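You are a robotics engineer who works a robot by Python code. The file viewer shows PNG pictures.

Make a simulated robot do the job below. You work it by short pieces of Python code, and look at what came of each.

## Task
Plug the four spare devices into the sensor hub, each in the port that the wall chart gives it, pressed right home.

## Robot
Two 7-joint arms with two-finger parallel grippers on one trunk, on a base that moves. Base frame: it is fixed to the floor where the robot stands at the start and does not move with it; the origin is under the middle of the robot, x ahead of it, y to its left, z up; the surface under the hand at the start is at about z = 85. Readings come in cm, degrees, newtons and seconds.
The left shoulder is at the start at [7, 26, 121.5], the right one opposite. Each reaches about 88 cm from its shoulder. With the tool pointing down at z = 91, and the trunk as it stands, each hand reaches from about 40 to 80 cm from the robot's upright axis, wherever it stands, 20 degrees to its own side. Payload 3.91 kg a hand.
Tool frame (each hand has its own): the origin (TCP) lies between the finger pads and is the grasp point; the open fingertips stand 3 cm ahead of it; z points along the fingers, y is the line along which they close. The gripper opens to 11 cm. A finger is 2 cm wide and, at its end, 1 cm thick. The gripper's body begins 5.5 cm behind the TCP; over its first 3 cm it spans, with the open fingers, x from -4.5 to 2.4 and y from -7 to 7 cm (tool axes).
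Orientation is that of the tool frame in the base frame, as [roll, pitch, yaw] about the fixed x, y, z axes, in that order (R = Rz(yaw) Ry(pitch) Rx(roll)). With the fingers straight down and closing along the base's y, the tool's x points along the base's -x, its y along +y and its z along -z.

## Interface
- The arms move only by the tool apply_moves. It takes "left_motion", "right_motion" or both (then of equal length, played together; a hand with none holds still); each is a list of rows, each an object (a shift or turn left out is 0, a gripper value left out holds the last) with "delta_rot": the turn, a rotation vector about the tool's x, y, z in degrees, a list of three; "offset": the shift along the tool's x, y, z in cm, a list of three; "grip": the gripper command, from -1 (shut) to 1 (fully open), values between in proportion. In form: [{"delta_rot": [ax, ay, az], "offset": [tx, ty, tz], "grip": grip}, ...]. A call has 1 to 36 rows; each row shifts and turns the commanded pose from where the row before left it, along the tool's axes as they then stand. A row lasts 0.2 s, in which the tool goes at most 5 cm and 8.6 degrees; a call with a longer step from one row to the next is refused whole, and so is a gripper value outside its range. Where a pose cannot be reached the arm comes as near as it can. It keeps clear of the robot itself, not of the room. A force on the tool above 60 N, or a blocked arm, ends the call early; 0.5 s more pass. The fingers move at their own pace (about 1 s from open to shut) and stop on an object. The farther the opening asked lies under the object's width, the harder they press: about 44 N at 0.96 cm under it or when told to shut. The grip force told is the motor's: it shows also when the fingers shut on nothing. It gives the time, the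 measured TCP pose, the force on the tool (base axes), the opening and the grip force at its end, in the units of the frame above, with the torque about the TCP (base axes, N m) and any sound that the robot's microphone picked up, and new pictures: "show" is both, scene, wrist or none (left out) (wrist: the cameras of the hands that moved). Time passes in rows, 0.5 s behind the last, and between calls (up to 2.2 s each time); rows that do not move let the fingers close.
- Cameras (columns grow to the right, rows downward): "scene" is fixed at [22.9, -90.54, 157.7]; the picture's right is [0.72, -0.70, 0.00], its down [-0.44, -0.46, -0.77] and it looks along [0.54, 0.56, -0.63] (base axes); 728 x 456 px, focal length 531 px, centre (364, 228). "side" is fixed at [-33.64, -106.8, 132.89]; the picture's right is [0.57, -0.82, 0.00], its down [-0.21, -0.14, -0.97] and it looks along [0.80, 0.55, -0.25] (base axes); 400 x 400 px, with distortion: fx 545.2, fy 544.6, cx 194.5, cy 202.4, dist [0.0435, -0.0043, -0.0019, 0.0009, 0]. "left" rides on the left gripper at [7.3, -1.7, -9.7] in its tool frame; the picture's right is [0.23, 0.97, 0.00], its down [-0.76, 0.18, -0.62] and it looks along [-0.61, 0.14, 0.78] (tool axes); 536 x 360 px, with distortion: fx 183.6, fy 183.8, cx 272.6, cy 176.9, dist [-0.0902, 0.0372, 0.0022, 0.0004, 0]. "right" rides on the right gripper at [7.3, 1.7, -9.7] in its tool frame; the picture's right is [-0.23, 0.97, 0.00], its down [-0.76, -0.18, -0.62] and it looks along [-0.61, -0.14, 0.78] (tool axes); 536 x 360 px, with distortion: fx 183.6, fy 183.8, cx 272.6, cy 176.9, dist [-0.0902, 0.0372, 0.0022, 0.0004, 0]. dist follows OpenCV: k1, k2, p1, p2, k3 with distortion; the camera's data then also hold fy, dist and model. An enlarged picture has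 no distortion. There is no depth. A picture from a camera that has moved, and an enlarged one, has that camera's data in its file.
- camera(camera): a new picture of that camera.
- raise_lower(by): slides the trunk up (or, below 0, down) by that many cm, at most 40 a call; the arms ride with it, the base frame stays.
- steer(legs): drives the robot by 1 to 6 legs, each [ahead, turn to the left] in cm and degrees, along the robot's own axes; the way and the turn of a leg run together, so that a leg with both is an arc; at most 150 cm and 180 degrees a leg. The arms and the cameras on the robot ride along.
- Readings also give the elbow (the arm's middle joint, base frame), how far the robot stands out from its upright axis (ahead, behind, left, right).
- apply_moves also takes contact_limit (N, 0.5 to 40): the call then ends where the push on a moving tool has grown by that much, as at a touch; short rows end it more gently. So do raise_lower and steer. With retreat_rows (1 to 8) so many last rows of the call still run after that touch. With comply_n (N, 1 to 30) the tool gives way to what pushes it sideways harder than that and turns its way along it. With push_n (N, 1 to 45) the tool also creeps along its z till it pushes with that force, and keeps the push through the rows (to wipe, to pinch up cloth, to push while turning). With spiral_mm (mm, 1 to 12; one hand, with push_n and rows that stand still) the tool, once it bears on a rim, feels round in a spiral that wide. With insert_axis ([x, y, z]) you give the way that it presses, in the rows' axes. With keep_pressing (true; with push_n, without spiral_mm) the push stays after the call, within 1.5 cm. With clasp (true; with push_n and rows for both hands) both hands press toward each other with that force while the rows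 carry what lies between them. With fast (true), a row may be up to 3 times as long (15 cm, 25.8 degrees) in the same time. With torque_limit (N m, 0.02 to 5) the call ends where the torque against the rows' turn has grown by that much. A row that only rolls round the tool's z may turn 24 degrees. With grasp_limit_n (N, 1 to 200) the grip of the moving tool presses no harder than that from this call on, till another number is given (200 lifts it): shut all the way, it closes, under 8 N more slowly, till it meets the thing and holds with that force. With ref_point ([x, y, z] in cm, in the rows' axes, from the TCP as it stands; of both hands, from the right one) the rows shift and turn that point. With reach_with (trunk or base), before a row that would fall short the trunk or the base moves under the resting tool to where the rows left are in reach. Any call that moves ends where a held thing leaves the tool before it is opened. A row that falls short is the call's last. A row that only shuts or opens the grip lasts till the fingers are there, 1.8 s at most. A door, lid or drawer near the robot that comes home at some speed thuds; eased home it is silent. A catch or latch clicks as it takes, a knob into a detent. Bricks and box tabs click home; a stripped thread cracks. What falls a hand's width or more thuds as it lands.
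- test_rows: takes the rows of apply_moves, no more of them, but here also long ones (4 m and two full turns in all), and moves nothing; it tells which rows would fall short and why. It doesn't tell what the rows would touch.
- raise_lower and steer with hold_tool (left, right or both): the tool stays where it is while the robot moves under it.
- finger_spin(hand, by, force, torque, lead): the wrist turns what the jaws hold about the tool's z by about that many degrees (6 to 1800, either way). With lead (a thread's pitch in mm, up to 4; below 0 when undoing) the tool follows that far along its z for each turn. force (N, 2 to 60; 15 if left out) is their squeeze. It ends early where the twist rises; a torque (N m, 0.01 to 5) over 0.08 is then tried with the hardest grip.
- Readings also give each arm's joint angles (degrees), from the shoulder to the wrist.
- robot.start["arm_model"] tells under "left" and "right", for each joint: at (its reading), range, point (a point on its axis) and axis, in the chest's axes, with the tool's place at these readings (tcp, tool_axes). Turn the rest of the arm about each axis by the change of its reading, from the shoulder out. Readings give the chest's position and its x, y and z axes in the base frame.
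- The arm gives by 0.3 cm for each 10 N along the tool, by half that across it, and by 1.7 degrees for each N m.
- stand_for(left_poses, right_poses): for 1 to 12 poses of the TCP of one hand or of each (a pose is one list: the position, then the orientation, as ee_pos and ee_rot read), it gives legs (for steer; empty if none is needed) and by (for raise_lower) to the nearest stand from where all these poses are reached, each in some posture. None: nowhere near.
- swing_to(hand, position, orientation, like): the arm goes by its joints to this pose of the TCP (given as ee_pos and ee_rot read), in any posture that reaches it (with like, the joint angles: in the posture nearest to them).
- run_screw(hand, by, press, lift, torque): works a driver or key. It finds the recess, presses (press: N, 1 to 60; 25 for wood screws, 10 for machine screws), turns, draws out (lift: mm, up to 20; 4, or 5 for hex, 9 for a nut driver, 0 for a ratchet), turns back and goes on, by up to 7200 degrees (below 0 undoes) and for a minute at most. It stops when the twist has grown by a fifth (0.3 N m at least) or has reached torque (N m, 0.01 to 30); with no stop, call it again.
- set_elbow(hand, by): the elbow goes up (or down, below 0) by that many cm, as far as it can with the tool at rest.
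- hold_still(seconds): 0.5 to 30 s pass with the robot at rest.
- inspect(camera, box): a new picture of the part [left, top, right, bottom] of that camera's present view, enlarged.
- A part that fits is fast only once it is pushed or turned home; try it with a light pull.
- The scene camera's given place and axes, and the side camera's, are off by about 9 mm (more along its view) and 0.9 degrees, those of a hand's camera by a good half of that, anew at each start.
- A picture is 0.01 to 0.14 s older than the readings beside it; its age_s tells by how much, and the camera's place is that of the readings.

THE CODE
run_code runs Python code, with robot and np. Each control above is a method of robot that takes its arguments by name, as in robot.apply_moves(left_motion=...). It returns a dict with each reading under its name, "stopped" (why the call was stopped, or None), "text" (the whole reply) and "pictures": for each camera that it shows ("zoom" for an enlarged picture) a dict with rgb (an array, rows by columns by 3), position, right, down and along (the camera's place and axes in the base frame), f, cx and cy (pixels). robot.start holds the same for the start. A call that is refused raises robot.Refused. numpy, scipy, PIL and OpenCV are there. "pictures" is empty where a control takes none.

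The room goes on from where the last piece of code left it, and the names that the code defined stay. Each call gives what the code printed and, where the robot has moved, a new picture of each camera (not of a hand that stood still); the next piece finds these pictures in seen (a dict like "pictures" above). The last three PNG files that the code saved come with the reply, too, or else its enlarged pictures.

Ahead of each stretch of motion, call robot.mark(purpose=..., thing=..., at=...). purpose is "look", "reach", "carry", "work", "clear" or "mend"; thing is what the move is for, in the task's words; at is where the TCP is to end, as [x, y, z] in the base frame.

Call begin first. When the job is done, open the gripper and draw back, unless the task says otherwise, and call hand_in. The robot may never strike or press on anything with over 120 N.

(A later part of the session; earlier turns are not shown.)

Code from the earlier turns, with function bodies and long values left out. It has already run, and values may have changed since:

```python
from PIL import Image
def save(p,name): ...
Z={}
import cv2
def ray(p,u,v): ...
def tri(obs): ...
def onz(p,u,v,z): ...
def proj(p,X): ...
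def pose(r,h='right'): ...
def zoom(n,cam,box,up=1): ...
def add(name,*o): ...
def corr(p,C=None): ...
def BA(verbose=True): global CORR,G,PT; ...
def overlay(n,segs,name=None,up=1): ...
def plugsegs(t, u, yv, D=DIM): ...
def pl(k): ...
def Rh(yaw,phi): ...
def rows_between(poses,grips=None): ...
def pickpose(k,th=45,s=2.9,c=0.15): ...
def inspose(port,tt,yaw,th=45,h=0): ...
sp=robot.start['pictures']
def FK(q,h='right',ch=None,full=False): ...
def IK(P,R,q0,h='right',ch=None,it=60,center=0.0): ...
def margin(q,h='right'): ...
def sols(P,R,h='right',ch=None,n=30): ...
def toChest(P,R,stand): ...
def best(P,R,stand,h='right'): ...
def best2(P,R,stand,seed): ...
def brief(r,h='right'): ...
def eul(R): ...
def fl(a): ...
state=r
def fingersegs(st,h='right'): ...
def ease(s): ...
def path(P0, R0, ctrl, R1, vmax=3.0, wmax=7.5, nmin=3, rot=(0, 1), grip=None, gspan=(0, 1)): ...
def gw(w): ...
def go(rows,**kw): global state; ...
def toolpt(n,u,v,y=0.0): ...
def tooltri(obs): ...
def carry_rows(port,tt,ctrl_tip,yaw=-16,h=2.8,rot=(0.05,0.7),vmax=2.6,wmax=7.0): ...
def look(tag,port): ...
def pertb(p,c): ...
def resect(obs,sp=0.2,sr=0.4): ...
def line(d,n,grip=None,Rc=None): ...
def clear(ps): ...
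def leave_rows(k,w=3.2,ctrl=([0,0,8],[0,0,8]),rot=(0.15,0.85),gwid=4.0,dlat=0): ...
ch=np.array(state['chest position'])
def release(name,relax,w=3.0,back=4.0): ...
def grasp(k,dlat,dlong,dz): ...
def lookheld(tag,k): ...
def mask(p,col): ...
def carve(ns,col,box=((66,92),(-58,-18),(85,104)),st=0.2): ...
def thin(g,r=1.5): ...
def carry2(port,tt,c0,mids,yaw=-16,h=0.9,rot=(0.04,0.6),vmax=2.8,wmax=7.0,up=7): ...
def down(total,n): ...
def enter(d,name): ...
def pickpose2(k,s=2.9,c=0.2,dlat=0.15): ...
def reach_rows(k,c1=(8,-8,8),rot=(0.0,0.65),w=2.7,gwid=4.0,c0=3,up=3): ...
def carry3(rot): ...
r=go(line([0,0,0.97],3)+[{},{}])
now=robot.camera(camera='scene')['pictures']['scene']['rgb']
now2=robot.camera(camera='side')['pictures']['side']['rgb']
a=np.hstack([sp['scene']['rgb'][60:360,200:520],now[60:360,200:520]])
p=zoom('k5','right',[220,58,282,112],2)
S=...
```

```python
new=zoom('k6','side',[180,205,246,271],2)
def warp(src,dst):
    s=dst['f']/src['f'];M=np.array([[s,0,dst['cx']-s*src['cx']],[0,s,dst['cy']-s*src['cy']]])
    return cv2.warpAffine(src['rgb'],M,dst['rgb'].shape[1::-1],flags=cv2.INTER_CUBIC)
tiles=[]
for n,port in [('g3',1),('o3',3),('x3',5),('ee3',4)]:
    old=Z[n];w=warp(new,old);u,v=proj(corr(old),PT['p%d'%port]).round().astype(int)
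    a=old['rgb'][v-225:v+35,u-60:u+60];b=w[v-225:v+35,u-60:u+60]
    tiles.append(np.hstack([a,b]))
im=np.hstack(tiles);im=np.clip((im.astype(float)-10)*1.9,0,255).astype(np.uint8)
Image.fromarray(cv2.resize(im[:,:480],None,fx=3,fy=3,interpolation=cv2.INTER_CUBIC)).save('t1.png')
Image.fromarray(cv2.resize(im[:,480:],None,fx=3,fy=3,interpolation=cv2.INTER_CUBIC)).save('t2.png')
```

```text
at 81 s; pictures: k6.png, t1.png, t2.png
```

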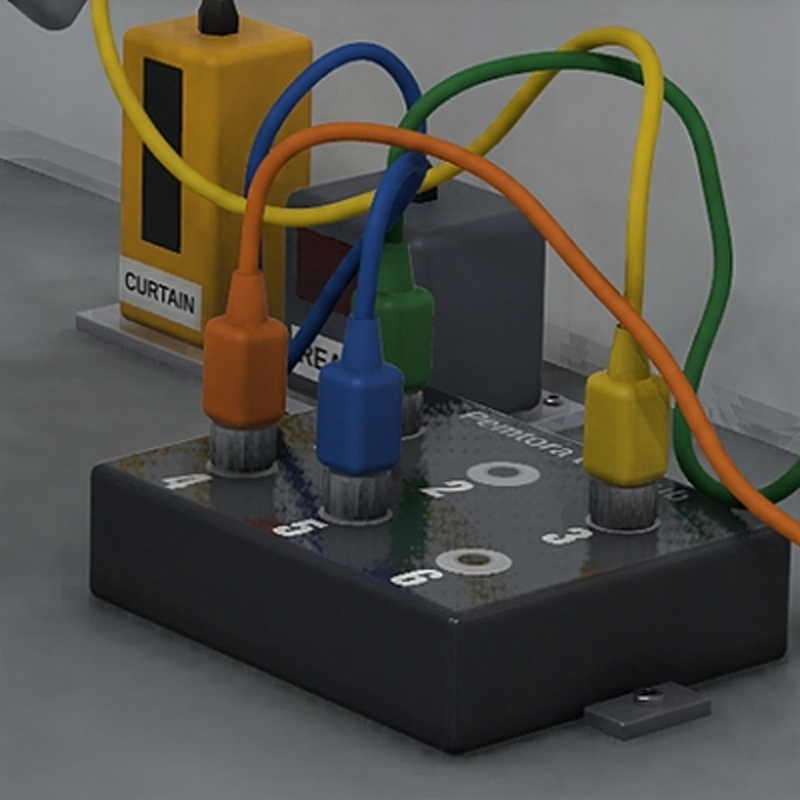

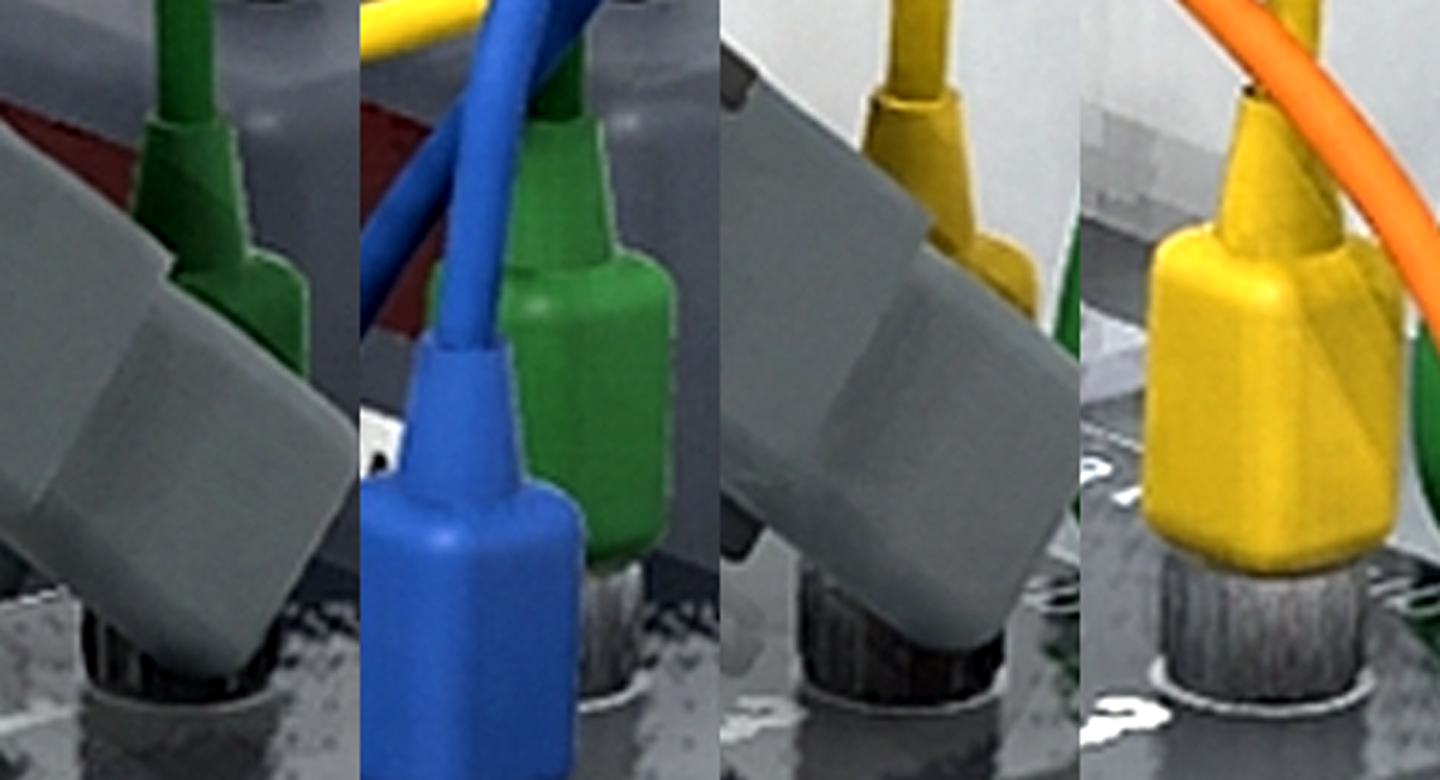

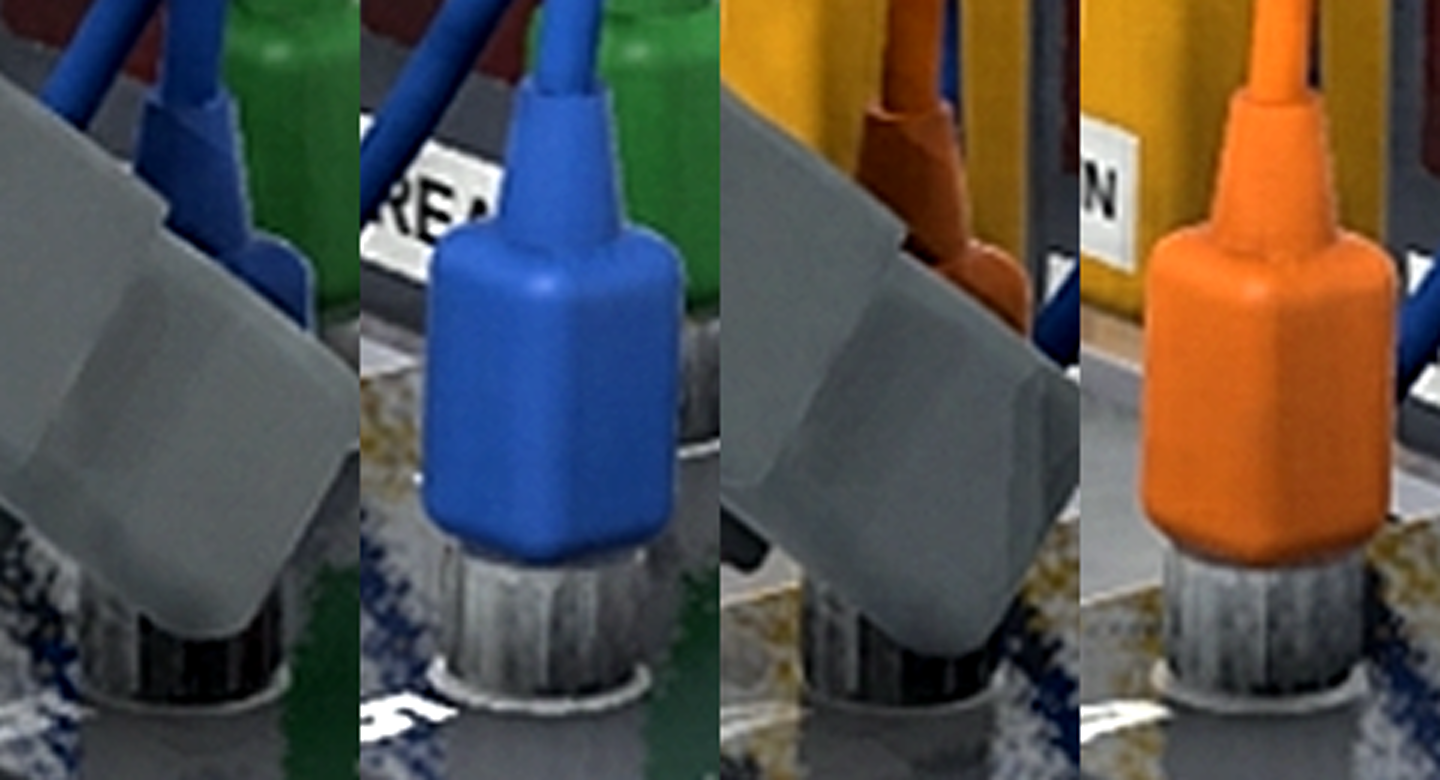

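```python
Rm=Rh(-16,50)
Po=np.array([72.12,-34.98,91.52]);Pb=np.array([70.87,-38.42,91.58])
Pc,Rc=pose(state)
Pm=Po-Rm[:,2]*0.6
rows,ps=path(Pc,Rc,[Pm-Rm[:,2]*7,Pm],Rm,vmax=2.0,grip=(1,gw(2.6)),gspan=(0,0.4))
t=robot.test_rows(right_motion=rows+line(Rm[:,2]*0.6,1,Rc=Rm))['text'];print(t,len(rows))
q=np.array(state['right_joint angles'])
for (p,R_),rw in zip(ps[1:],rows):
    q,e=IK(p,R_,q,ch=ch,it=10,center=2);pts=FK(q,ch=ch,full=True)[2];print((p+3*R_[:,2]).round(1),round(rw['grip'],2),q.round(0),pts[3].round(0),pts[4].round(0))
```

```text
every row is in reach 10
[ 65.7 -33.1 100.5] 0.62 [  7.  41. -26. 136.  -8. -89.  65.] [ 30. -50. 105.] [ 45. -34. 112.]
[ 66.2 -33.3  99.5] 0.24 [  8.  42. -27. 134. -12. -87.  69.] [ 30. -50. 105.] [ 46. -35. 112.]
[ 67.2 -33.5  97.9] -0.15 [ 11.  45. -31. 130. -19. -84.  81.] [ 31. -52. 107.] [ 48. -36. 112.]
[ 68.2 -33.8  96.3] -0.53 [ 21.  51. -45. 127. -25. -81.  97.] [ 34. -54. 111.] [ 50. -36. 112.]
[ 69.3 -34.2  94.9] -0.53 [ 38.  56. -68. 123. -19. -78. 106.] [ 38. -56. 115.] [ 51. -36. 112.]
[ 70.4 -34.5  93.4] -0.53 [ 45.  56. -81. 119. -10. -75. 105.] [ 40. -56. 117.] [ 52. -37. 110.]
[ 71.7 -34.9  92.1] -0.53 [ 47.  55. -85. 115.  -5. -72. 102.] [ 41. -55. 117.] [ 53. -37. 109.]
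[ 72.9 -35.2  90.9] -0.53 [ 47.  54. -85. 112.  -3. -70. 100.] [ 41. -55. 117.] [ 54. -37. 108.]
[ 73.6 -35.4  90.2] -0.53 [ 46.  53. -84. 109.  -2. -68.  99.] [ 41. -55. 116.] [ 54. -37. 107.]
[ 73.9 -35.5  90. ] -0.53 [ 45.  53. -83. 109.  -2. -68.  98.] [ 41. -55. 116.] [ 54. -37. 107.]
at 81 s; pictures: scene, side
```

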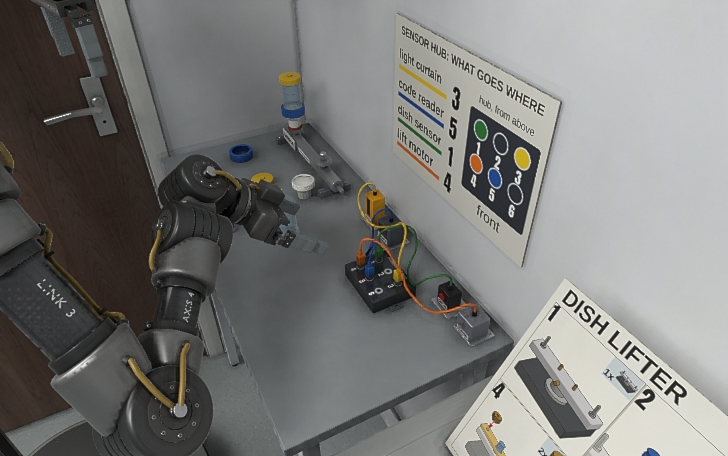

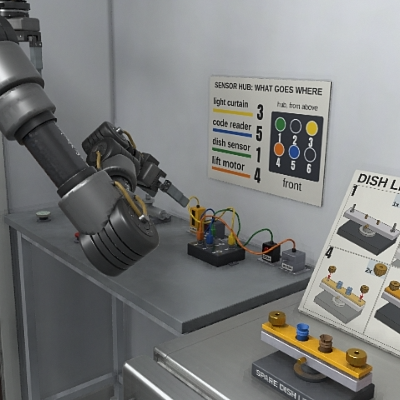

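```python
Pm=Po-Rm[:,2]*2.6
rows,ps=path(Pc,Rc,[Pm-Rm[:,2]*5,Pm],Rm,vmax=1.8,grip=(gw(2.6),gw(2.6)))
t=robot.test_rows(right_motion=rows)['text'];print(t)
if t.startswith('every'):
    robot.mark(purpose='mend',thing='plug of the lift motor (orange), pressed right home in port 4',at=fl(Po))
    go(rows)
    zoom('m1','right',[215,90,335,190],1.5)
    overlay('m1',fingersegs(state)+plugsegs(PT['p4']+[0,0,-0.74],np.array([0,0,1.]),Rm[:,1])[2:])
    zoom('m3','side',[175,205,241,271],2)
    overlay('m3',fingersegs(state))
```

```text
every row is in reach
t 83.0 stopped None | pos [70.27, -34.57, 93.28] rot [179.5, 50.1, 163.5] F [0.7, 0.6, 0.1] T [0.0, 0.04, 0.02] w 2.65 ff 0.0 q [47.4, 54.8, -86.0, 112.6, -3.4, -70.0, 101.4] chest [16.2, -0.03, 133.52]
   > right joints allow a turn about the tool's z of: [190.0, -340.0]
at 83 s; pictures: scene, right, side, m1_ov.png, m3.png, m3_ov.png
```

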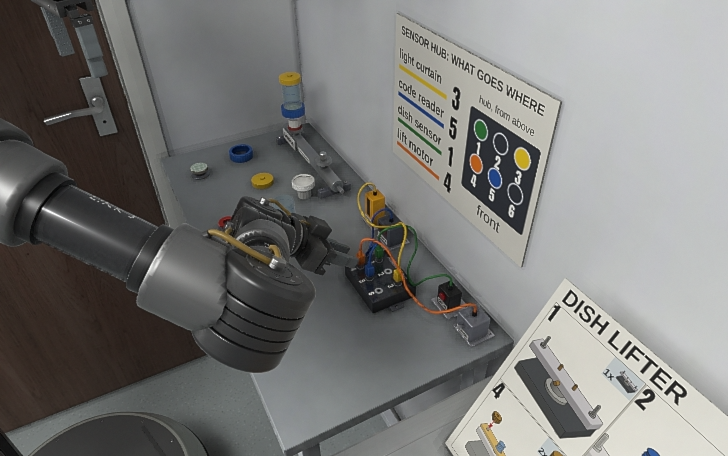

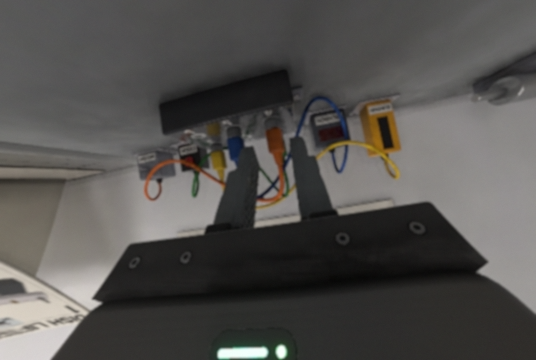

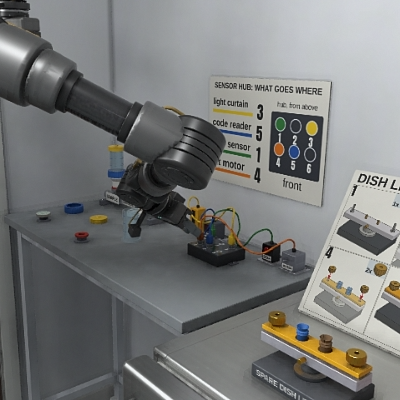

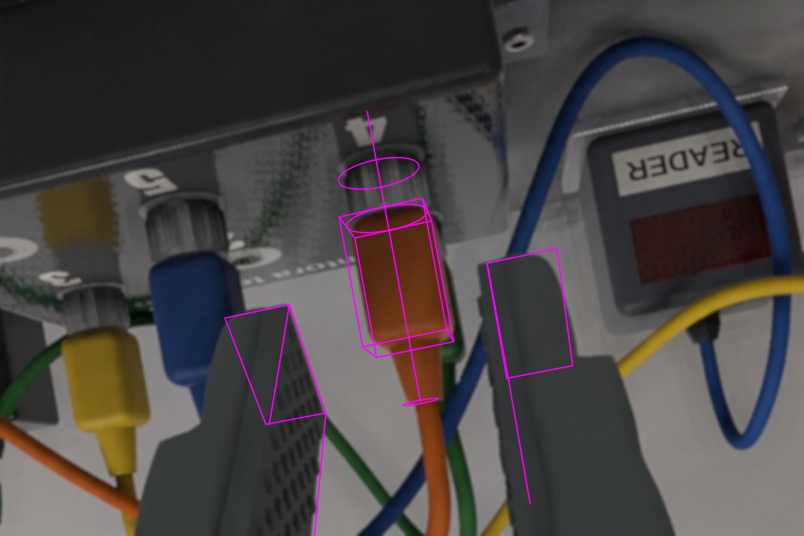

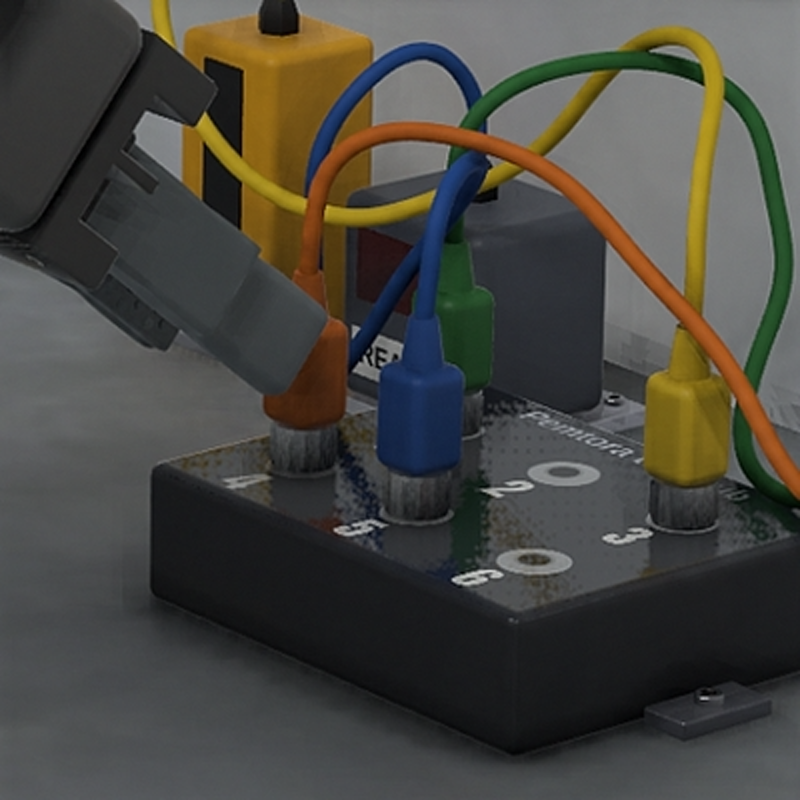

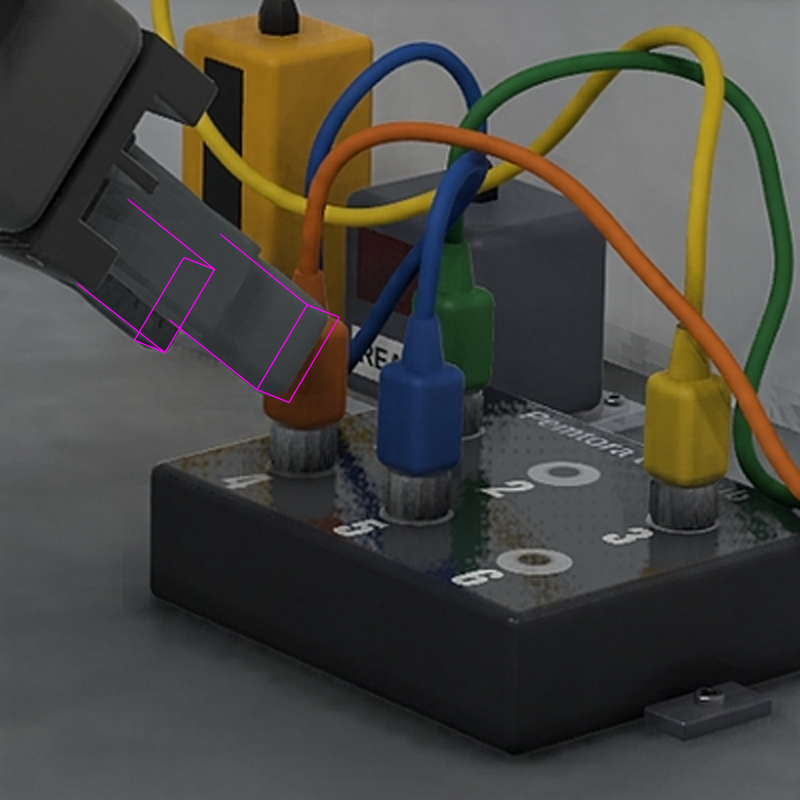

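```python
Pc,Rc=pose(state)
X=PT['p4']+[0,0,-0.74]
loc=Rc.T@(X-Pc);print(loc)
o=loc+[0,0.09,0]-np.array([1.5,0,4.45]);print(o)
rows=line(Rc@o,4)+[{'grip':-1},{}]
r=go(rows,contact_limit=12)
look('gg',4)
```

```text
[ 1.95 -0.08  6.96]
[0.45 0.01 2.51]
t 85.2 stopped None | pos [71.72, -34.93, 91.28] rot [179.4, 50.0, 163.3] F [0.3, -0.1, 0.3] T [0.0, -0.04, 0.03] w 1.27 ff 44.1 q [47.4, 53.0, -87.9, 107.4, 0.2, -66.5, 99.4] chest [16.22, -0.02, 133.52]
   > right joints allow a turn about the tool's z of: [190.0, -330.0]
gg1 tip [393. 154.] [(1, [442.0, 311.0]), (2, [168.0, 368.0]), (3, [-95.0, 422.0]), (4, [396.0, 241.0]), (5, [52.0, 315.0]), (6, [-271.0, 385.0])]
gg2 tip [553. 396.] [(1, [740.0, 301.0]), (2, [830.0, 412.0]), (3, [924.0, 530.0]), (4, [560.0, 367.0]), (5, [647.0, 482.0]), (6, [739.0, 602.0])]
gg3 tip [403. 467.] [(1, [559.0, 392.0]), (2, [674.0, 437.0]), (3, [793.0, 484.0]), (4, [412.0, 429.0]), (5, [526.0, 476.0]), (6, [645.0, 525.0])]
at 85 s; pictures: scene, right, side, gg1.png, gg2.png, gg3.png
```

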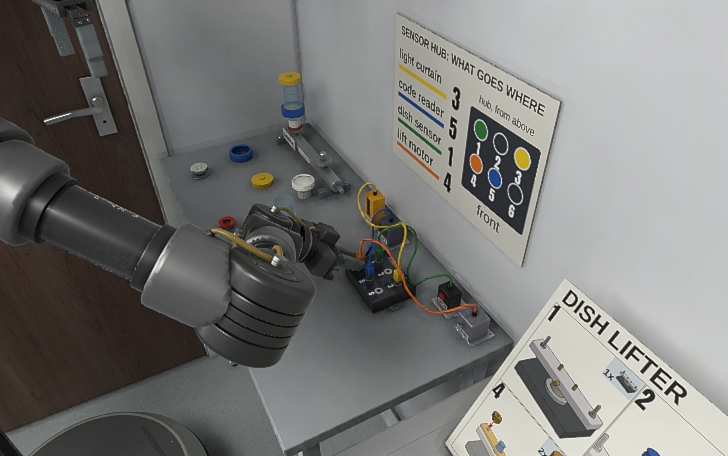

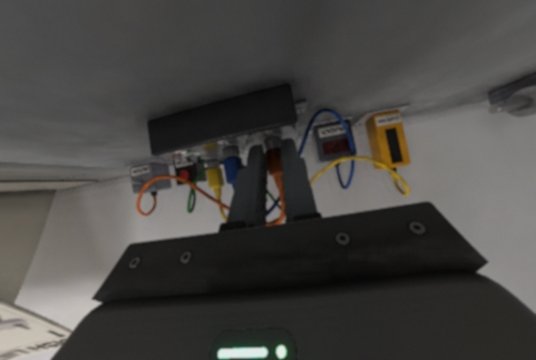

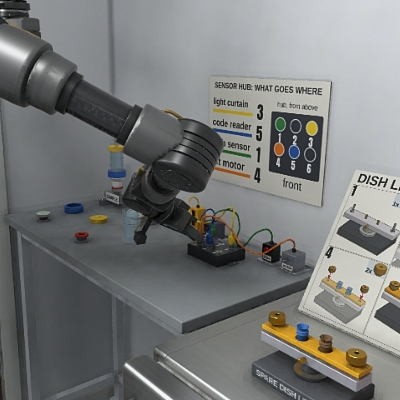

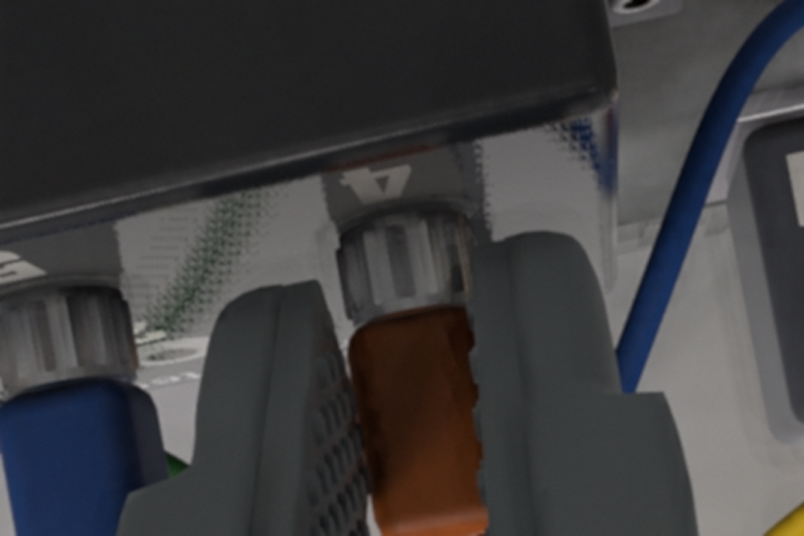

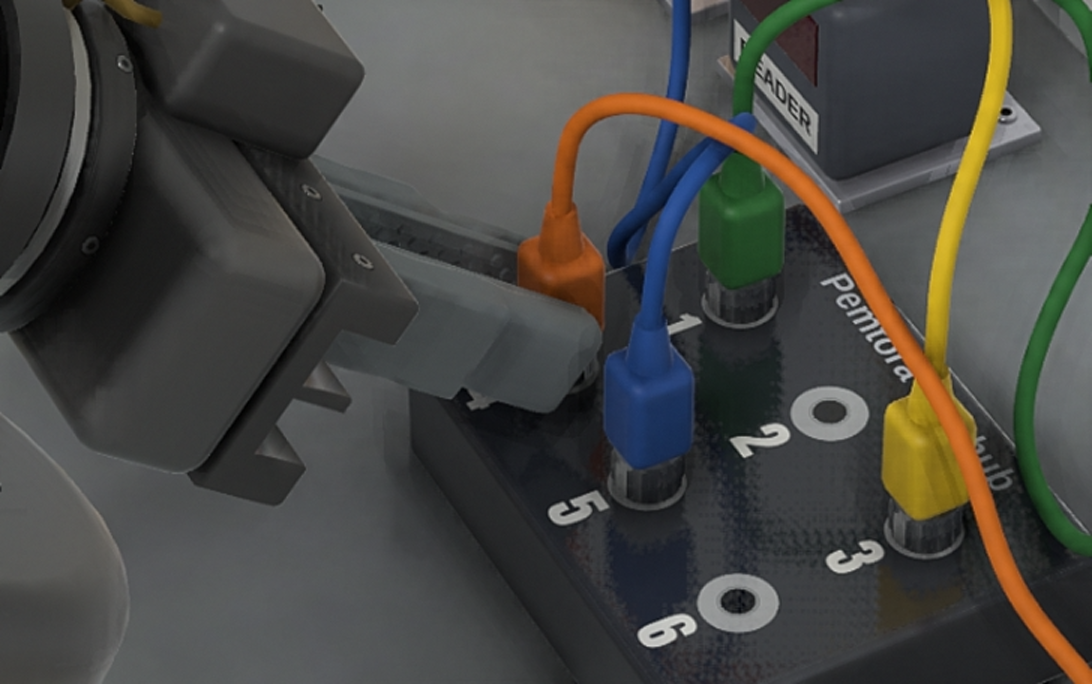

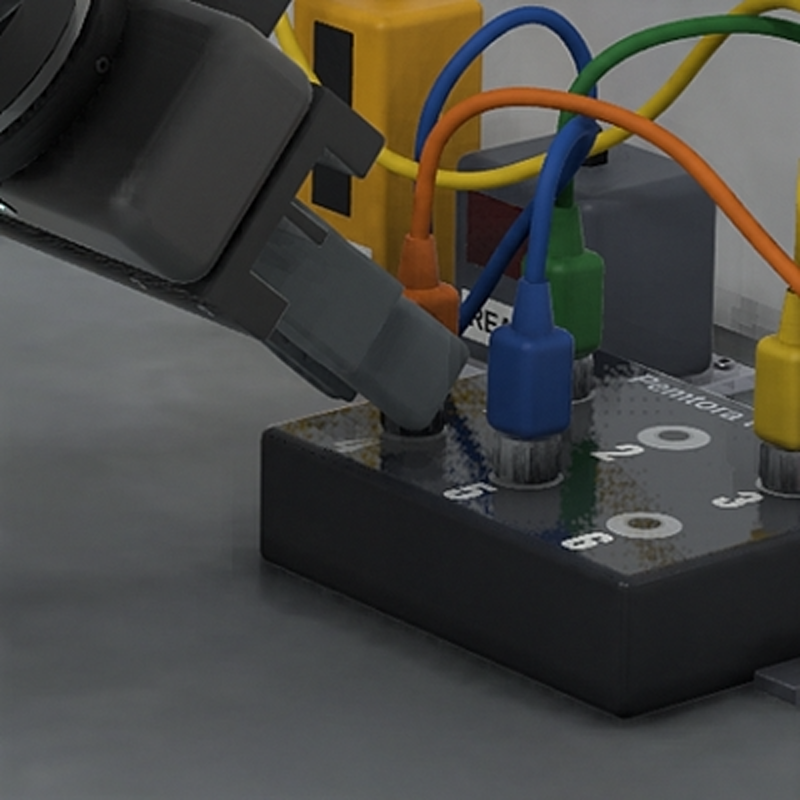

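```python
r=go(down(0.85,4),contact_limit=20)
def cmp(tag,pairs):
    new=zoom(tag,'side',[180,205,246,271],2);tiles=[]
    for n,port in pairs:
        old=Z[n];w=warp(new,old);u,v=proj(corr(old),PT['p%d'%port]).round().astype(int)
        tiles.append(np.hstack([old['rgb'][v-225:v+35,u-60:u+60],w[v-225:v+35,u-60:u+60]]))
    for i in range(0,len(tiles),2):
        im=np.clip((np.hstack(tiles[i:i+2]).astype(float)-10)*1.9,0,255).astype(np.uint8)
        Image.fromarray(cv2.resize(im,None,fx=3,fy=3,interpolation=cv2.INTER_CUBIC)).save('%s_c%d.png'%(tag,i))
cmp('hh',[('ee3',4)])
```

```text
t 86.3 stopped None | pos [71.77, -34.94, 91.12] rot [179.2, 50.9, 163.2] F [-2.2, -0.5, 14.0] T [-0.11, -0.32, -0.01] w 1.27 ff 44.1 q [47.8, 52.7, -90.0, 106.8, 4.6, -66.4, 97.1] chest [15.89, 0.03, 133.44]
   > right joints allow a turn about the tool's z of: [190.0, -330.0]
at 86 s; pictures: scene, side, hh.png, hh_c0.png
```

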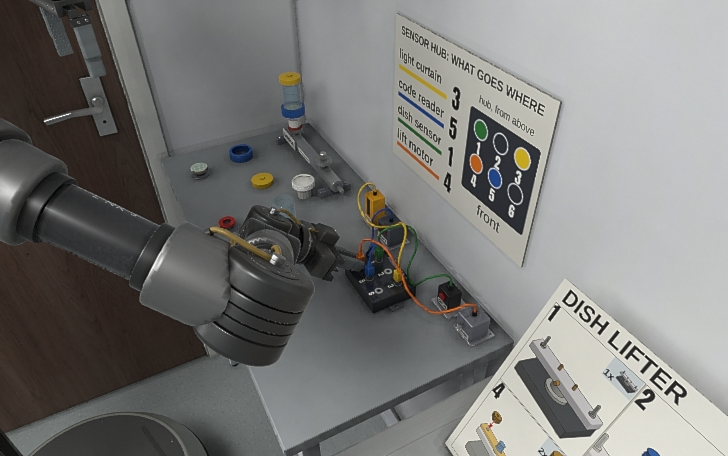

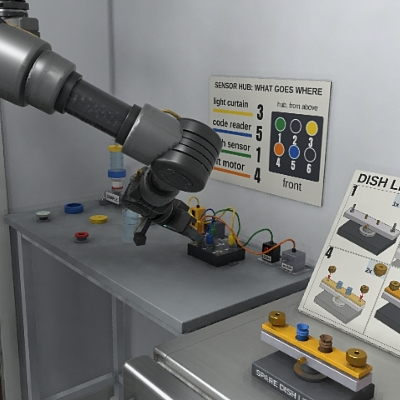

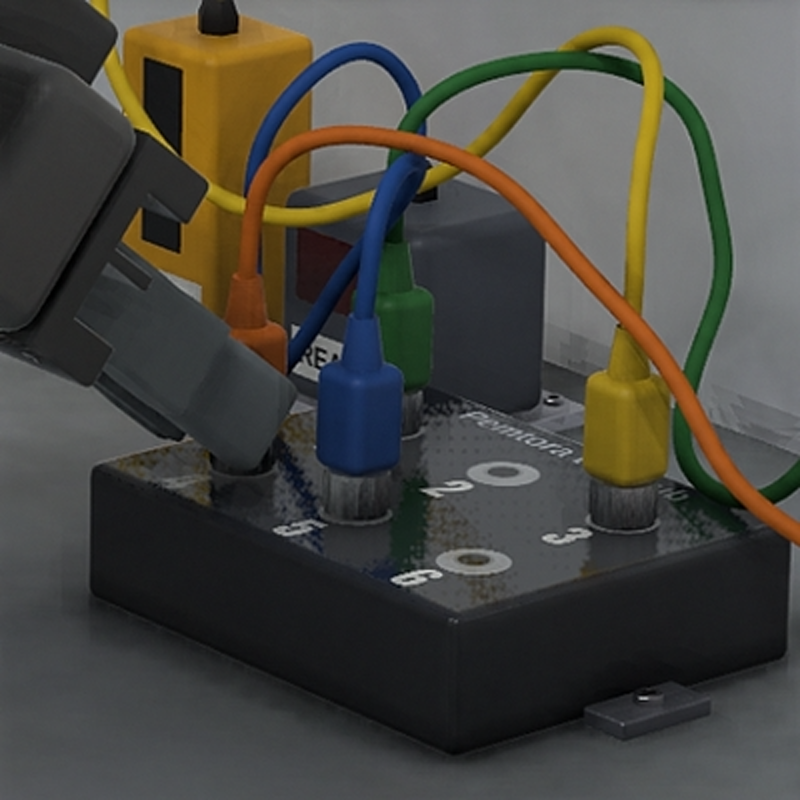

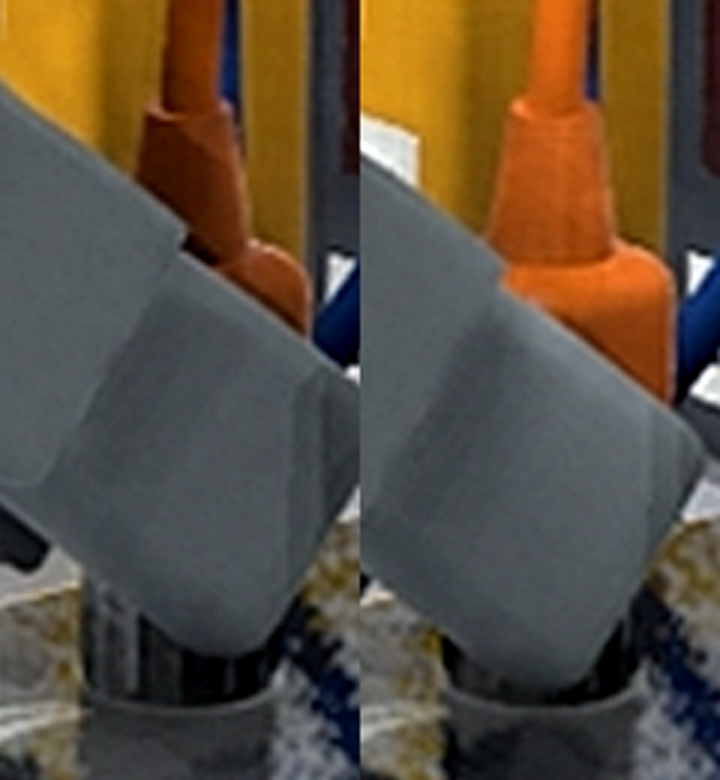

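```python
Pc,Rc=pose(state)
Rc0=Rh(-16.5,50)  # unloaded attitude
P0=Pc+[0,0,0.12]
Pb=P0+(PT['p5']-PT['p4'])+[0,0,0.25]+Rc0[:,2]*0.0
z=Rc0[:,2]
rows,ps=path(P0,Rc0,[P0-z*3.5,P0-z*5,Pb-z*4.5,Pb-z*2.6],Rc0,vmax=1.4)
FT=np.array([(x,y,zz) for x in(-1,0,1) for y in(-2.3,-1.3,1.3,2.3) for zz in(3,2,1)])
for p,R_ in ps:
    W=p+FT@R_.T;o=[]
    for k in('p4','p5'):
        L=(W-PT[k])@Rh(-16,0);o.append(round(float((np.maximum(np.abs(L[:,0]),np.abs(L[:,1]))-0.7).min()),2))
    print((p+3*R_[:,2]).round(1),o)
rows=[{'offset':fl(Rc0.T@np.array([0,0,0.5]))},{'offset':fl(Rc0.T@np.array([0,0,0.2])),'grip':gw(2.6)},{'grip':gw(2.6)}]+rows
t=robot.test_rows(right_motion=rows)['text'];print(t)
```

```text
[ 74.  -35.6  89.3] [0.5, 0.69]
[ 73.7 -35.5  89.5] [0.5, 0.69]
[ 73.1 -35.3  90.1] [0.51, 0.68]
[ 72.  -35.2  91. ] [0.9, 0.89]
[ 71.  -35.5  91.8] [1.81, 1.81]
[ 70.3 -36.7  92.1] [2.07, 2.06]
[ 70.5 -37.9  91.8] [1.64, 1.6]
[ 70.9 -38.4  91.4] [1.11, 1.08]
[ 71.  -38.5  91.2] [0.92, 0.89]
every row is in reach
at 86 s; pictures: scene, side
```

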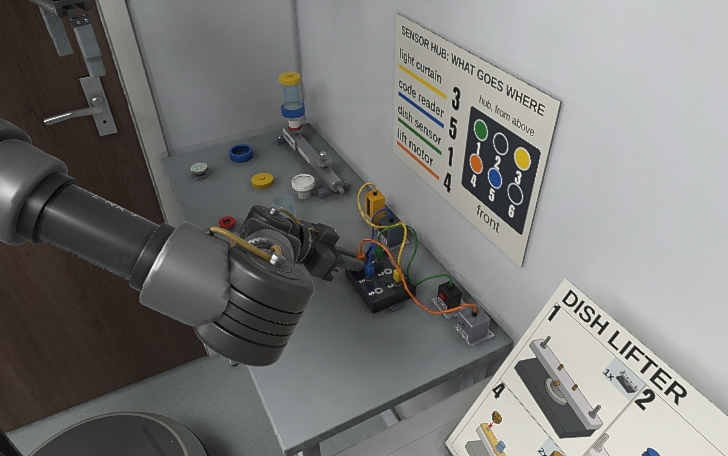

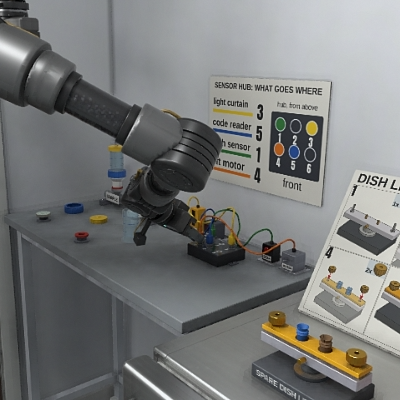

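```python
robot.mark(purpose='mend',thing='plug of the code reader (blue), pressed right home in port 5',at=fl(Pb))
go(rows)
zoom('m1','right',[215,90,335,190],1.5)
overlay('m1',fingersegs(state)+plugsegs(PT['p5']+[0,0,-0.74],np.array([0,0,1.]),Rm[:,1])[2:])
cmp('hh',[('ee3',4),('x3',5)])
Pc,Rc=pose(state);print(Rc.T@(PT['p5']+[0,0,-0.74]-Pc))
```

```text
t 88.8 stopped None | pos [69.01, -37.92, 93.01] rot [179.3, 49.8, 163.1] F [0.7, 0.7, -0.2] T [0.01, 0.0, -0.01] w 2.68 ff 0.1 q [47.0, 59.7, -88.1, 113.5, 0.5, -66.0, 99.8] chest [16.12, -0.1, 133.52]
   > right joints allow a turn about the tool's z of: [180.0, -310.0]
[ 1.55 -0.11  6.99]
at 89 s; pictures: scene, right, side, m1_ov.png, hh.png, hh_c0.png
```

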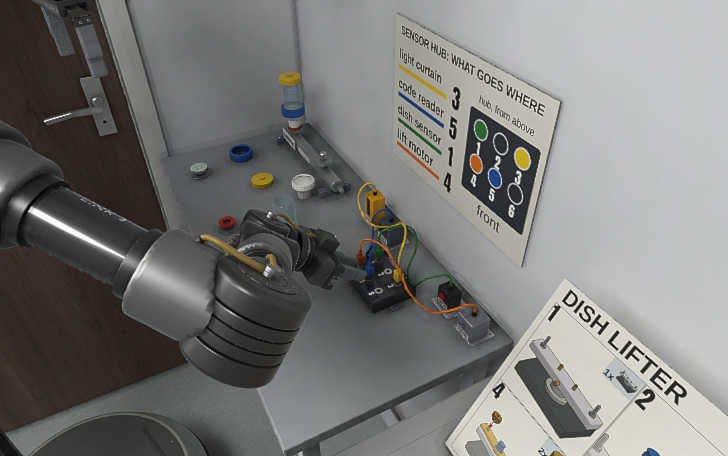

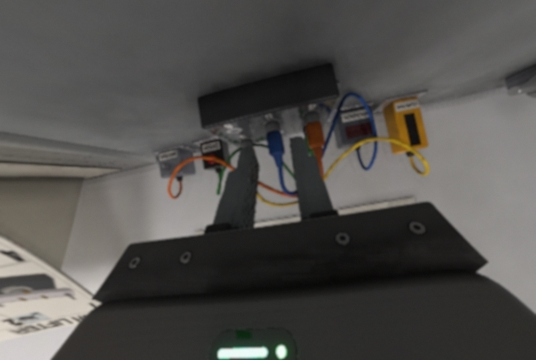

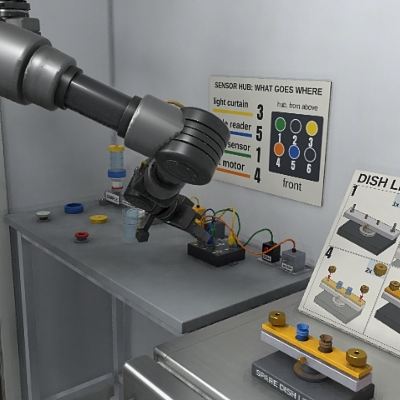

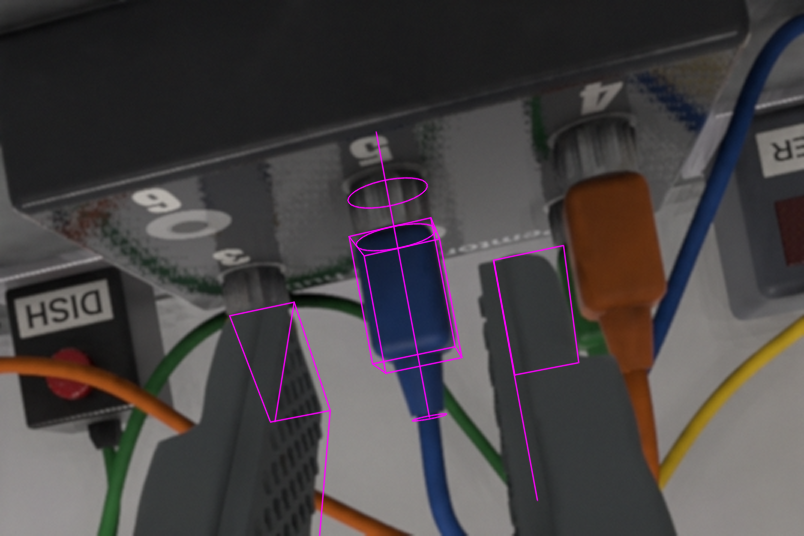

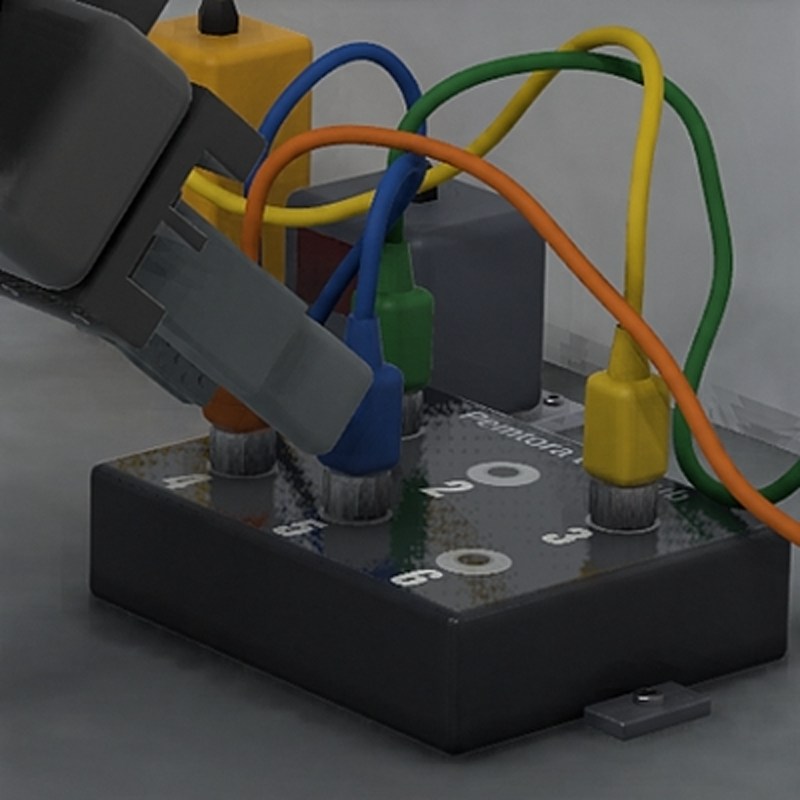

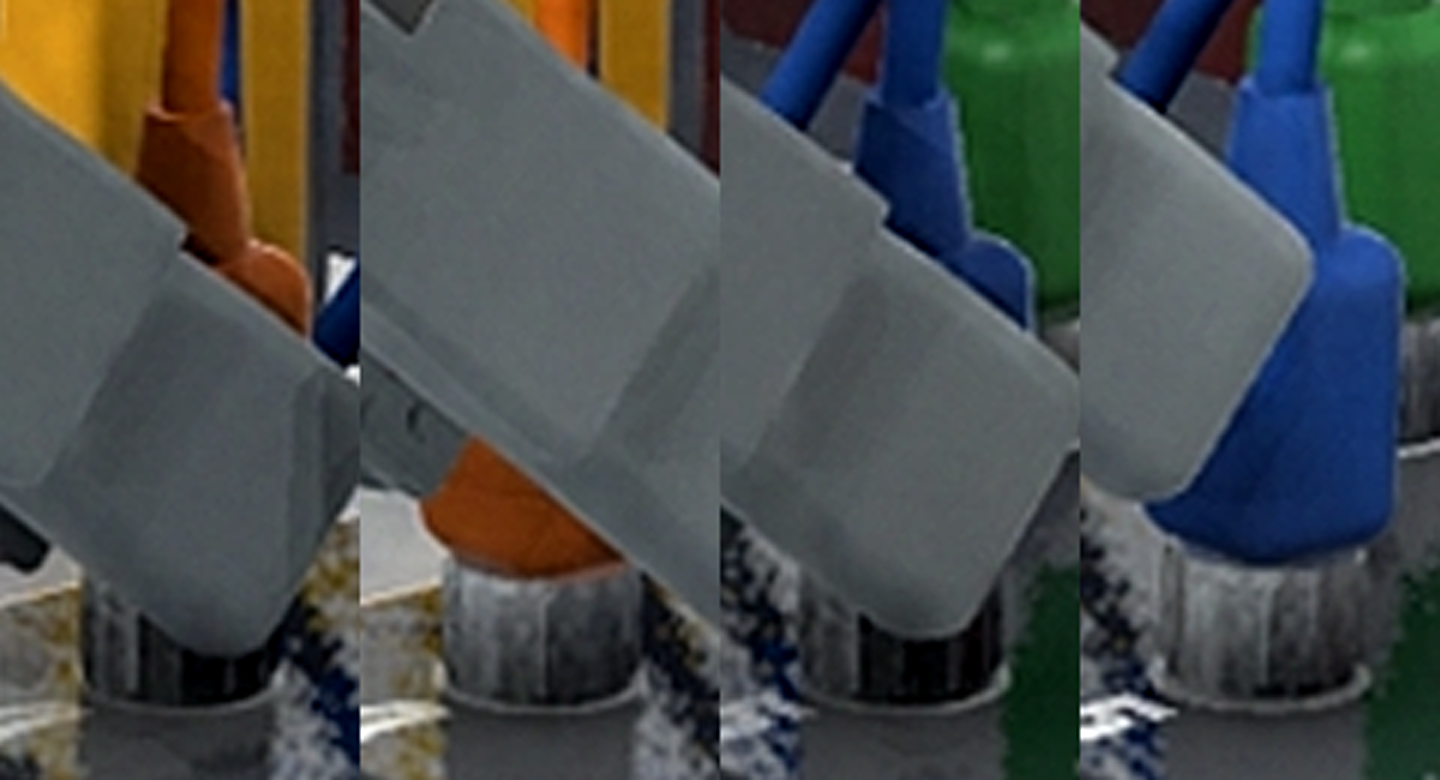

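```python
o=np.array([0.02,-0.02,2.45])
r=go(line(Rc@o,4)+[{'grip':-1},{}],contact_limit=12)
if r['stopped'] is None and np.linalg.norm(r['right_force'])<6 and 1.15<r['right_width']<1.45:
    r=go(down(0.85,4),contact_limit=20)
cmp('ii',[('x3',5)])
```

```text
t 91.2 stopped None | pos [70.69, -38.44, 91.53] rot [179.2, 49.7, 163.6] F [-0.2, 0.3, -0.6] T [0.05, 0.01, 0.02] w 1.23 ff 43.9 q [46.8, 58.1, -87.8, 108.5, 0.6, -62.2, 99.2] chest [16.11, -0.1, 133.52]
   > right joints allow a turn about the tool's z of: [190.0, -310.0]
t 92.4 stopped None | pos [70.65, -38.31, 91.47] rot [179.4, 50.8, 163.2] F [-2.6, -0.7, 16.7] T [-0.17, -0.37, 0.02] w 1.23 ff 44.1 q [46.6, 57.6, -89.4, 107.9, 5.4, -62.4, 96.2] chest [15.84, 0.1, 133.32]
   > right joints allow a turn about the tool's z of: [180.0, -310.0]
at 92 s; pictures: scene, right, side, ii.png, ii_c0.png
```

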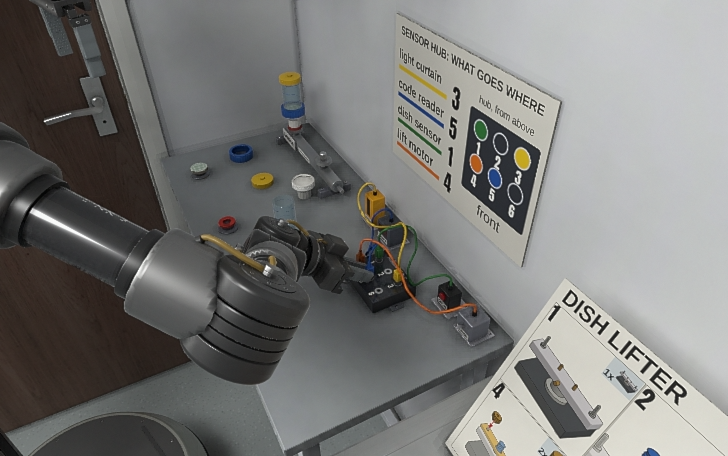

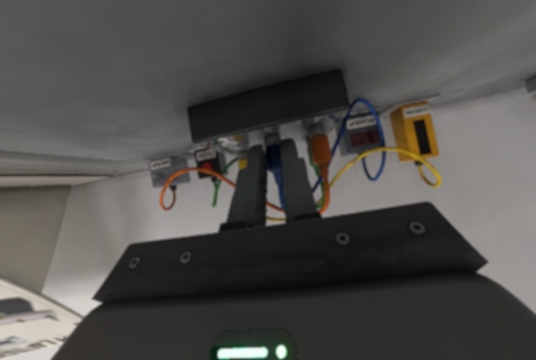

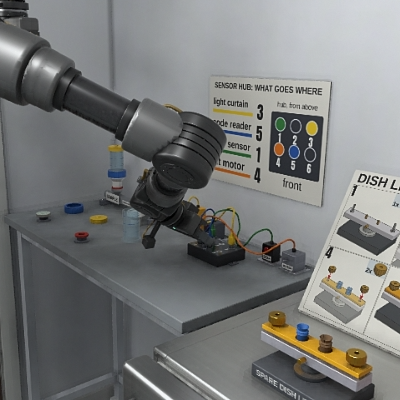

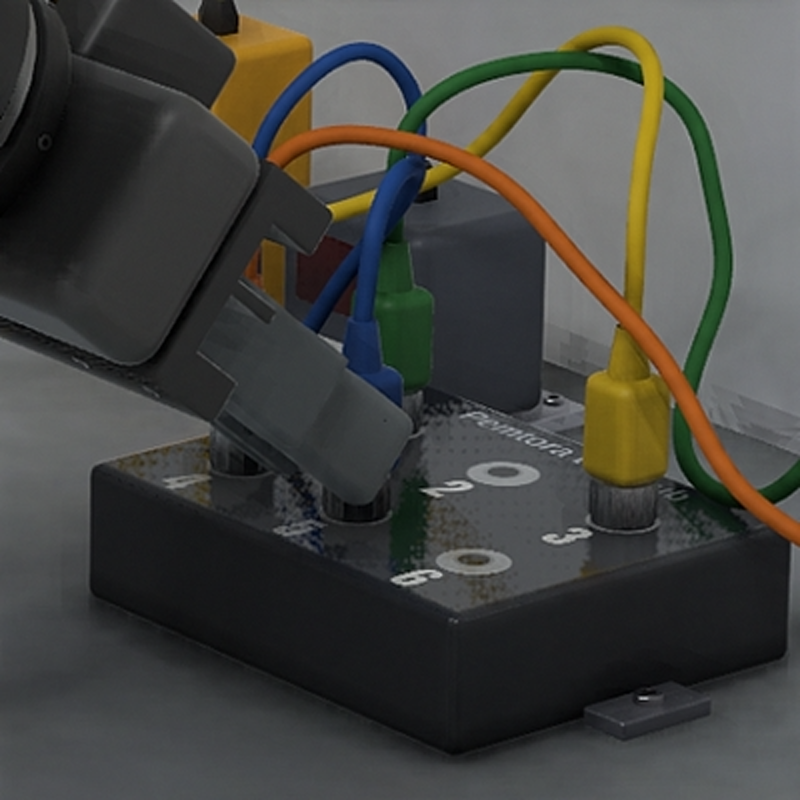

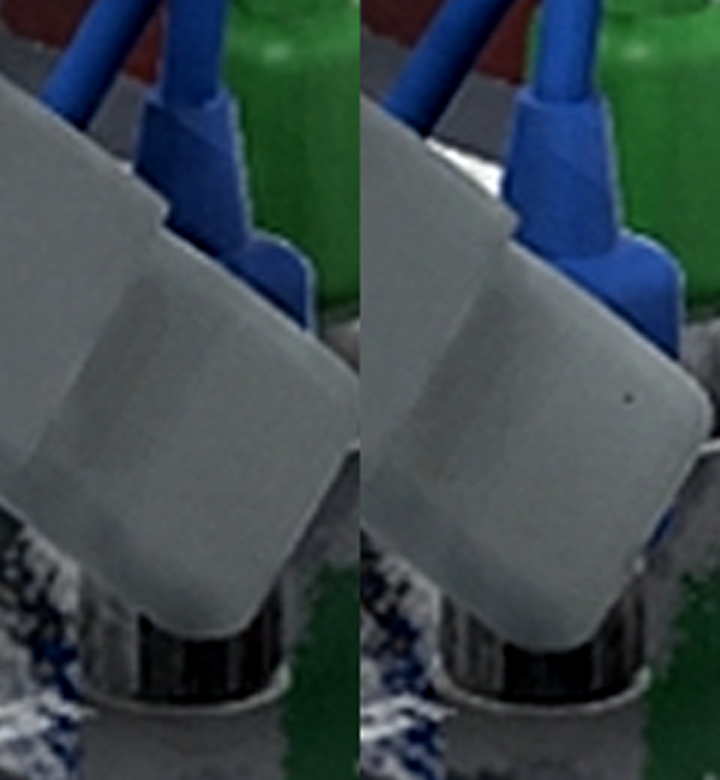

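```python
Pc,Rc=pose(state);P0=Pc+[0,0,0.05];z=Rc0[:,2]
Pe=P0-z*11+[0,0,4]
rows,ps=path(P0,Rc0,[P0-z*7,Pe],Rc0,vmax=2.2,grip=(gw(2.5),1),gspan=(0.5,1.0))
rows=[{'offset':fl(Rc0.T@np.array([0,0,0.5]))},{'offset':fl(Rc0.T@np.array([0,0,0.2])),'grip':gw(2.5)},{'grip':gw(2.5)}]+rows+[{'grip':1}]
t=robot.test_rows(right_motion=rows)['text'];print(t)
if t.startswith('every'):
    robot.mark(purpose='clear',thing='plug of the code reader (blue)',at=fl(Pe))
    go(rows)
cmp('jj',[('g3',1),('o3',3),('x3',5),('ee3',4)])
```

```text
every row is in reach
t 97.0 stopped None | pos [62.5, -36.08, 102.46] rot [179.8, 49.5, 163.9] F [-0.6, 0.6, -0.1] T [-0.02, 0.02, -0.03] w 10.97 ff 0.0 q [-4.3, 12.7, 5.5, 135.8, -1.4, -84.3, 18.8] chest [16.02, 0.03, 133.59]
   > right joints allow a turn about the tool's z of: [120.0, -220.0]
at 97 s; pictures: scene, right, side, jj.png, jj_c0.png, jj_c2.png
```

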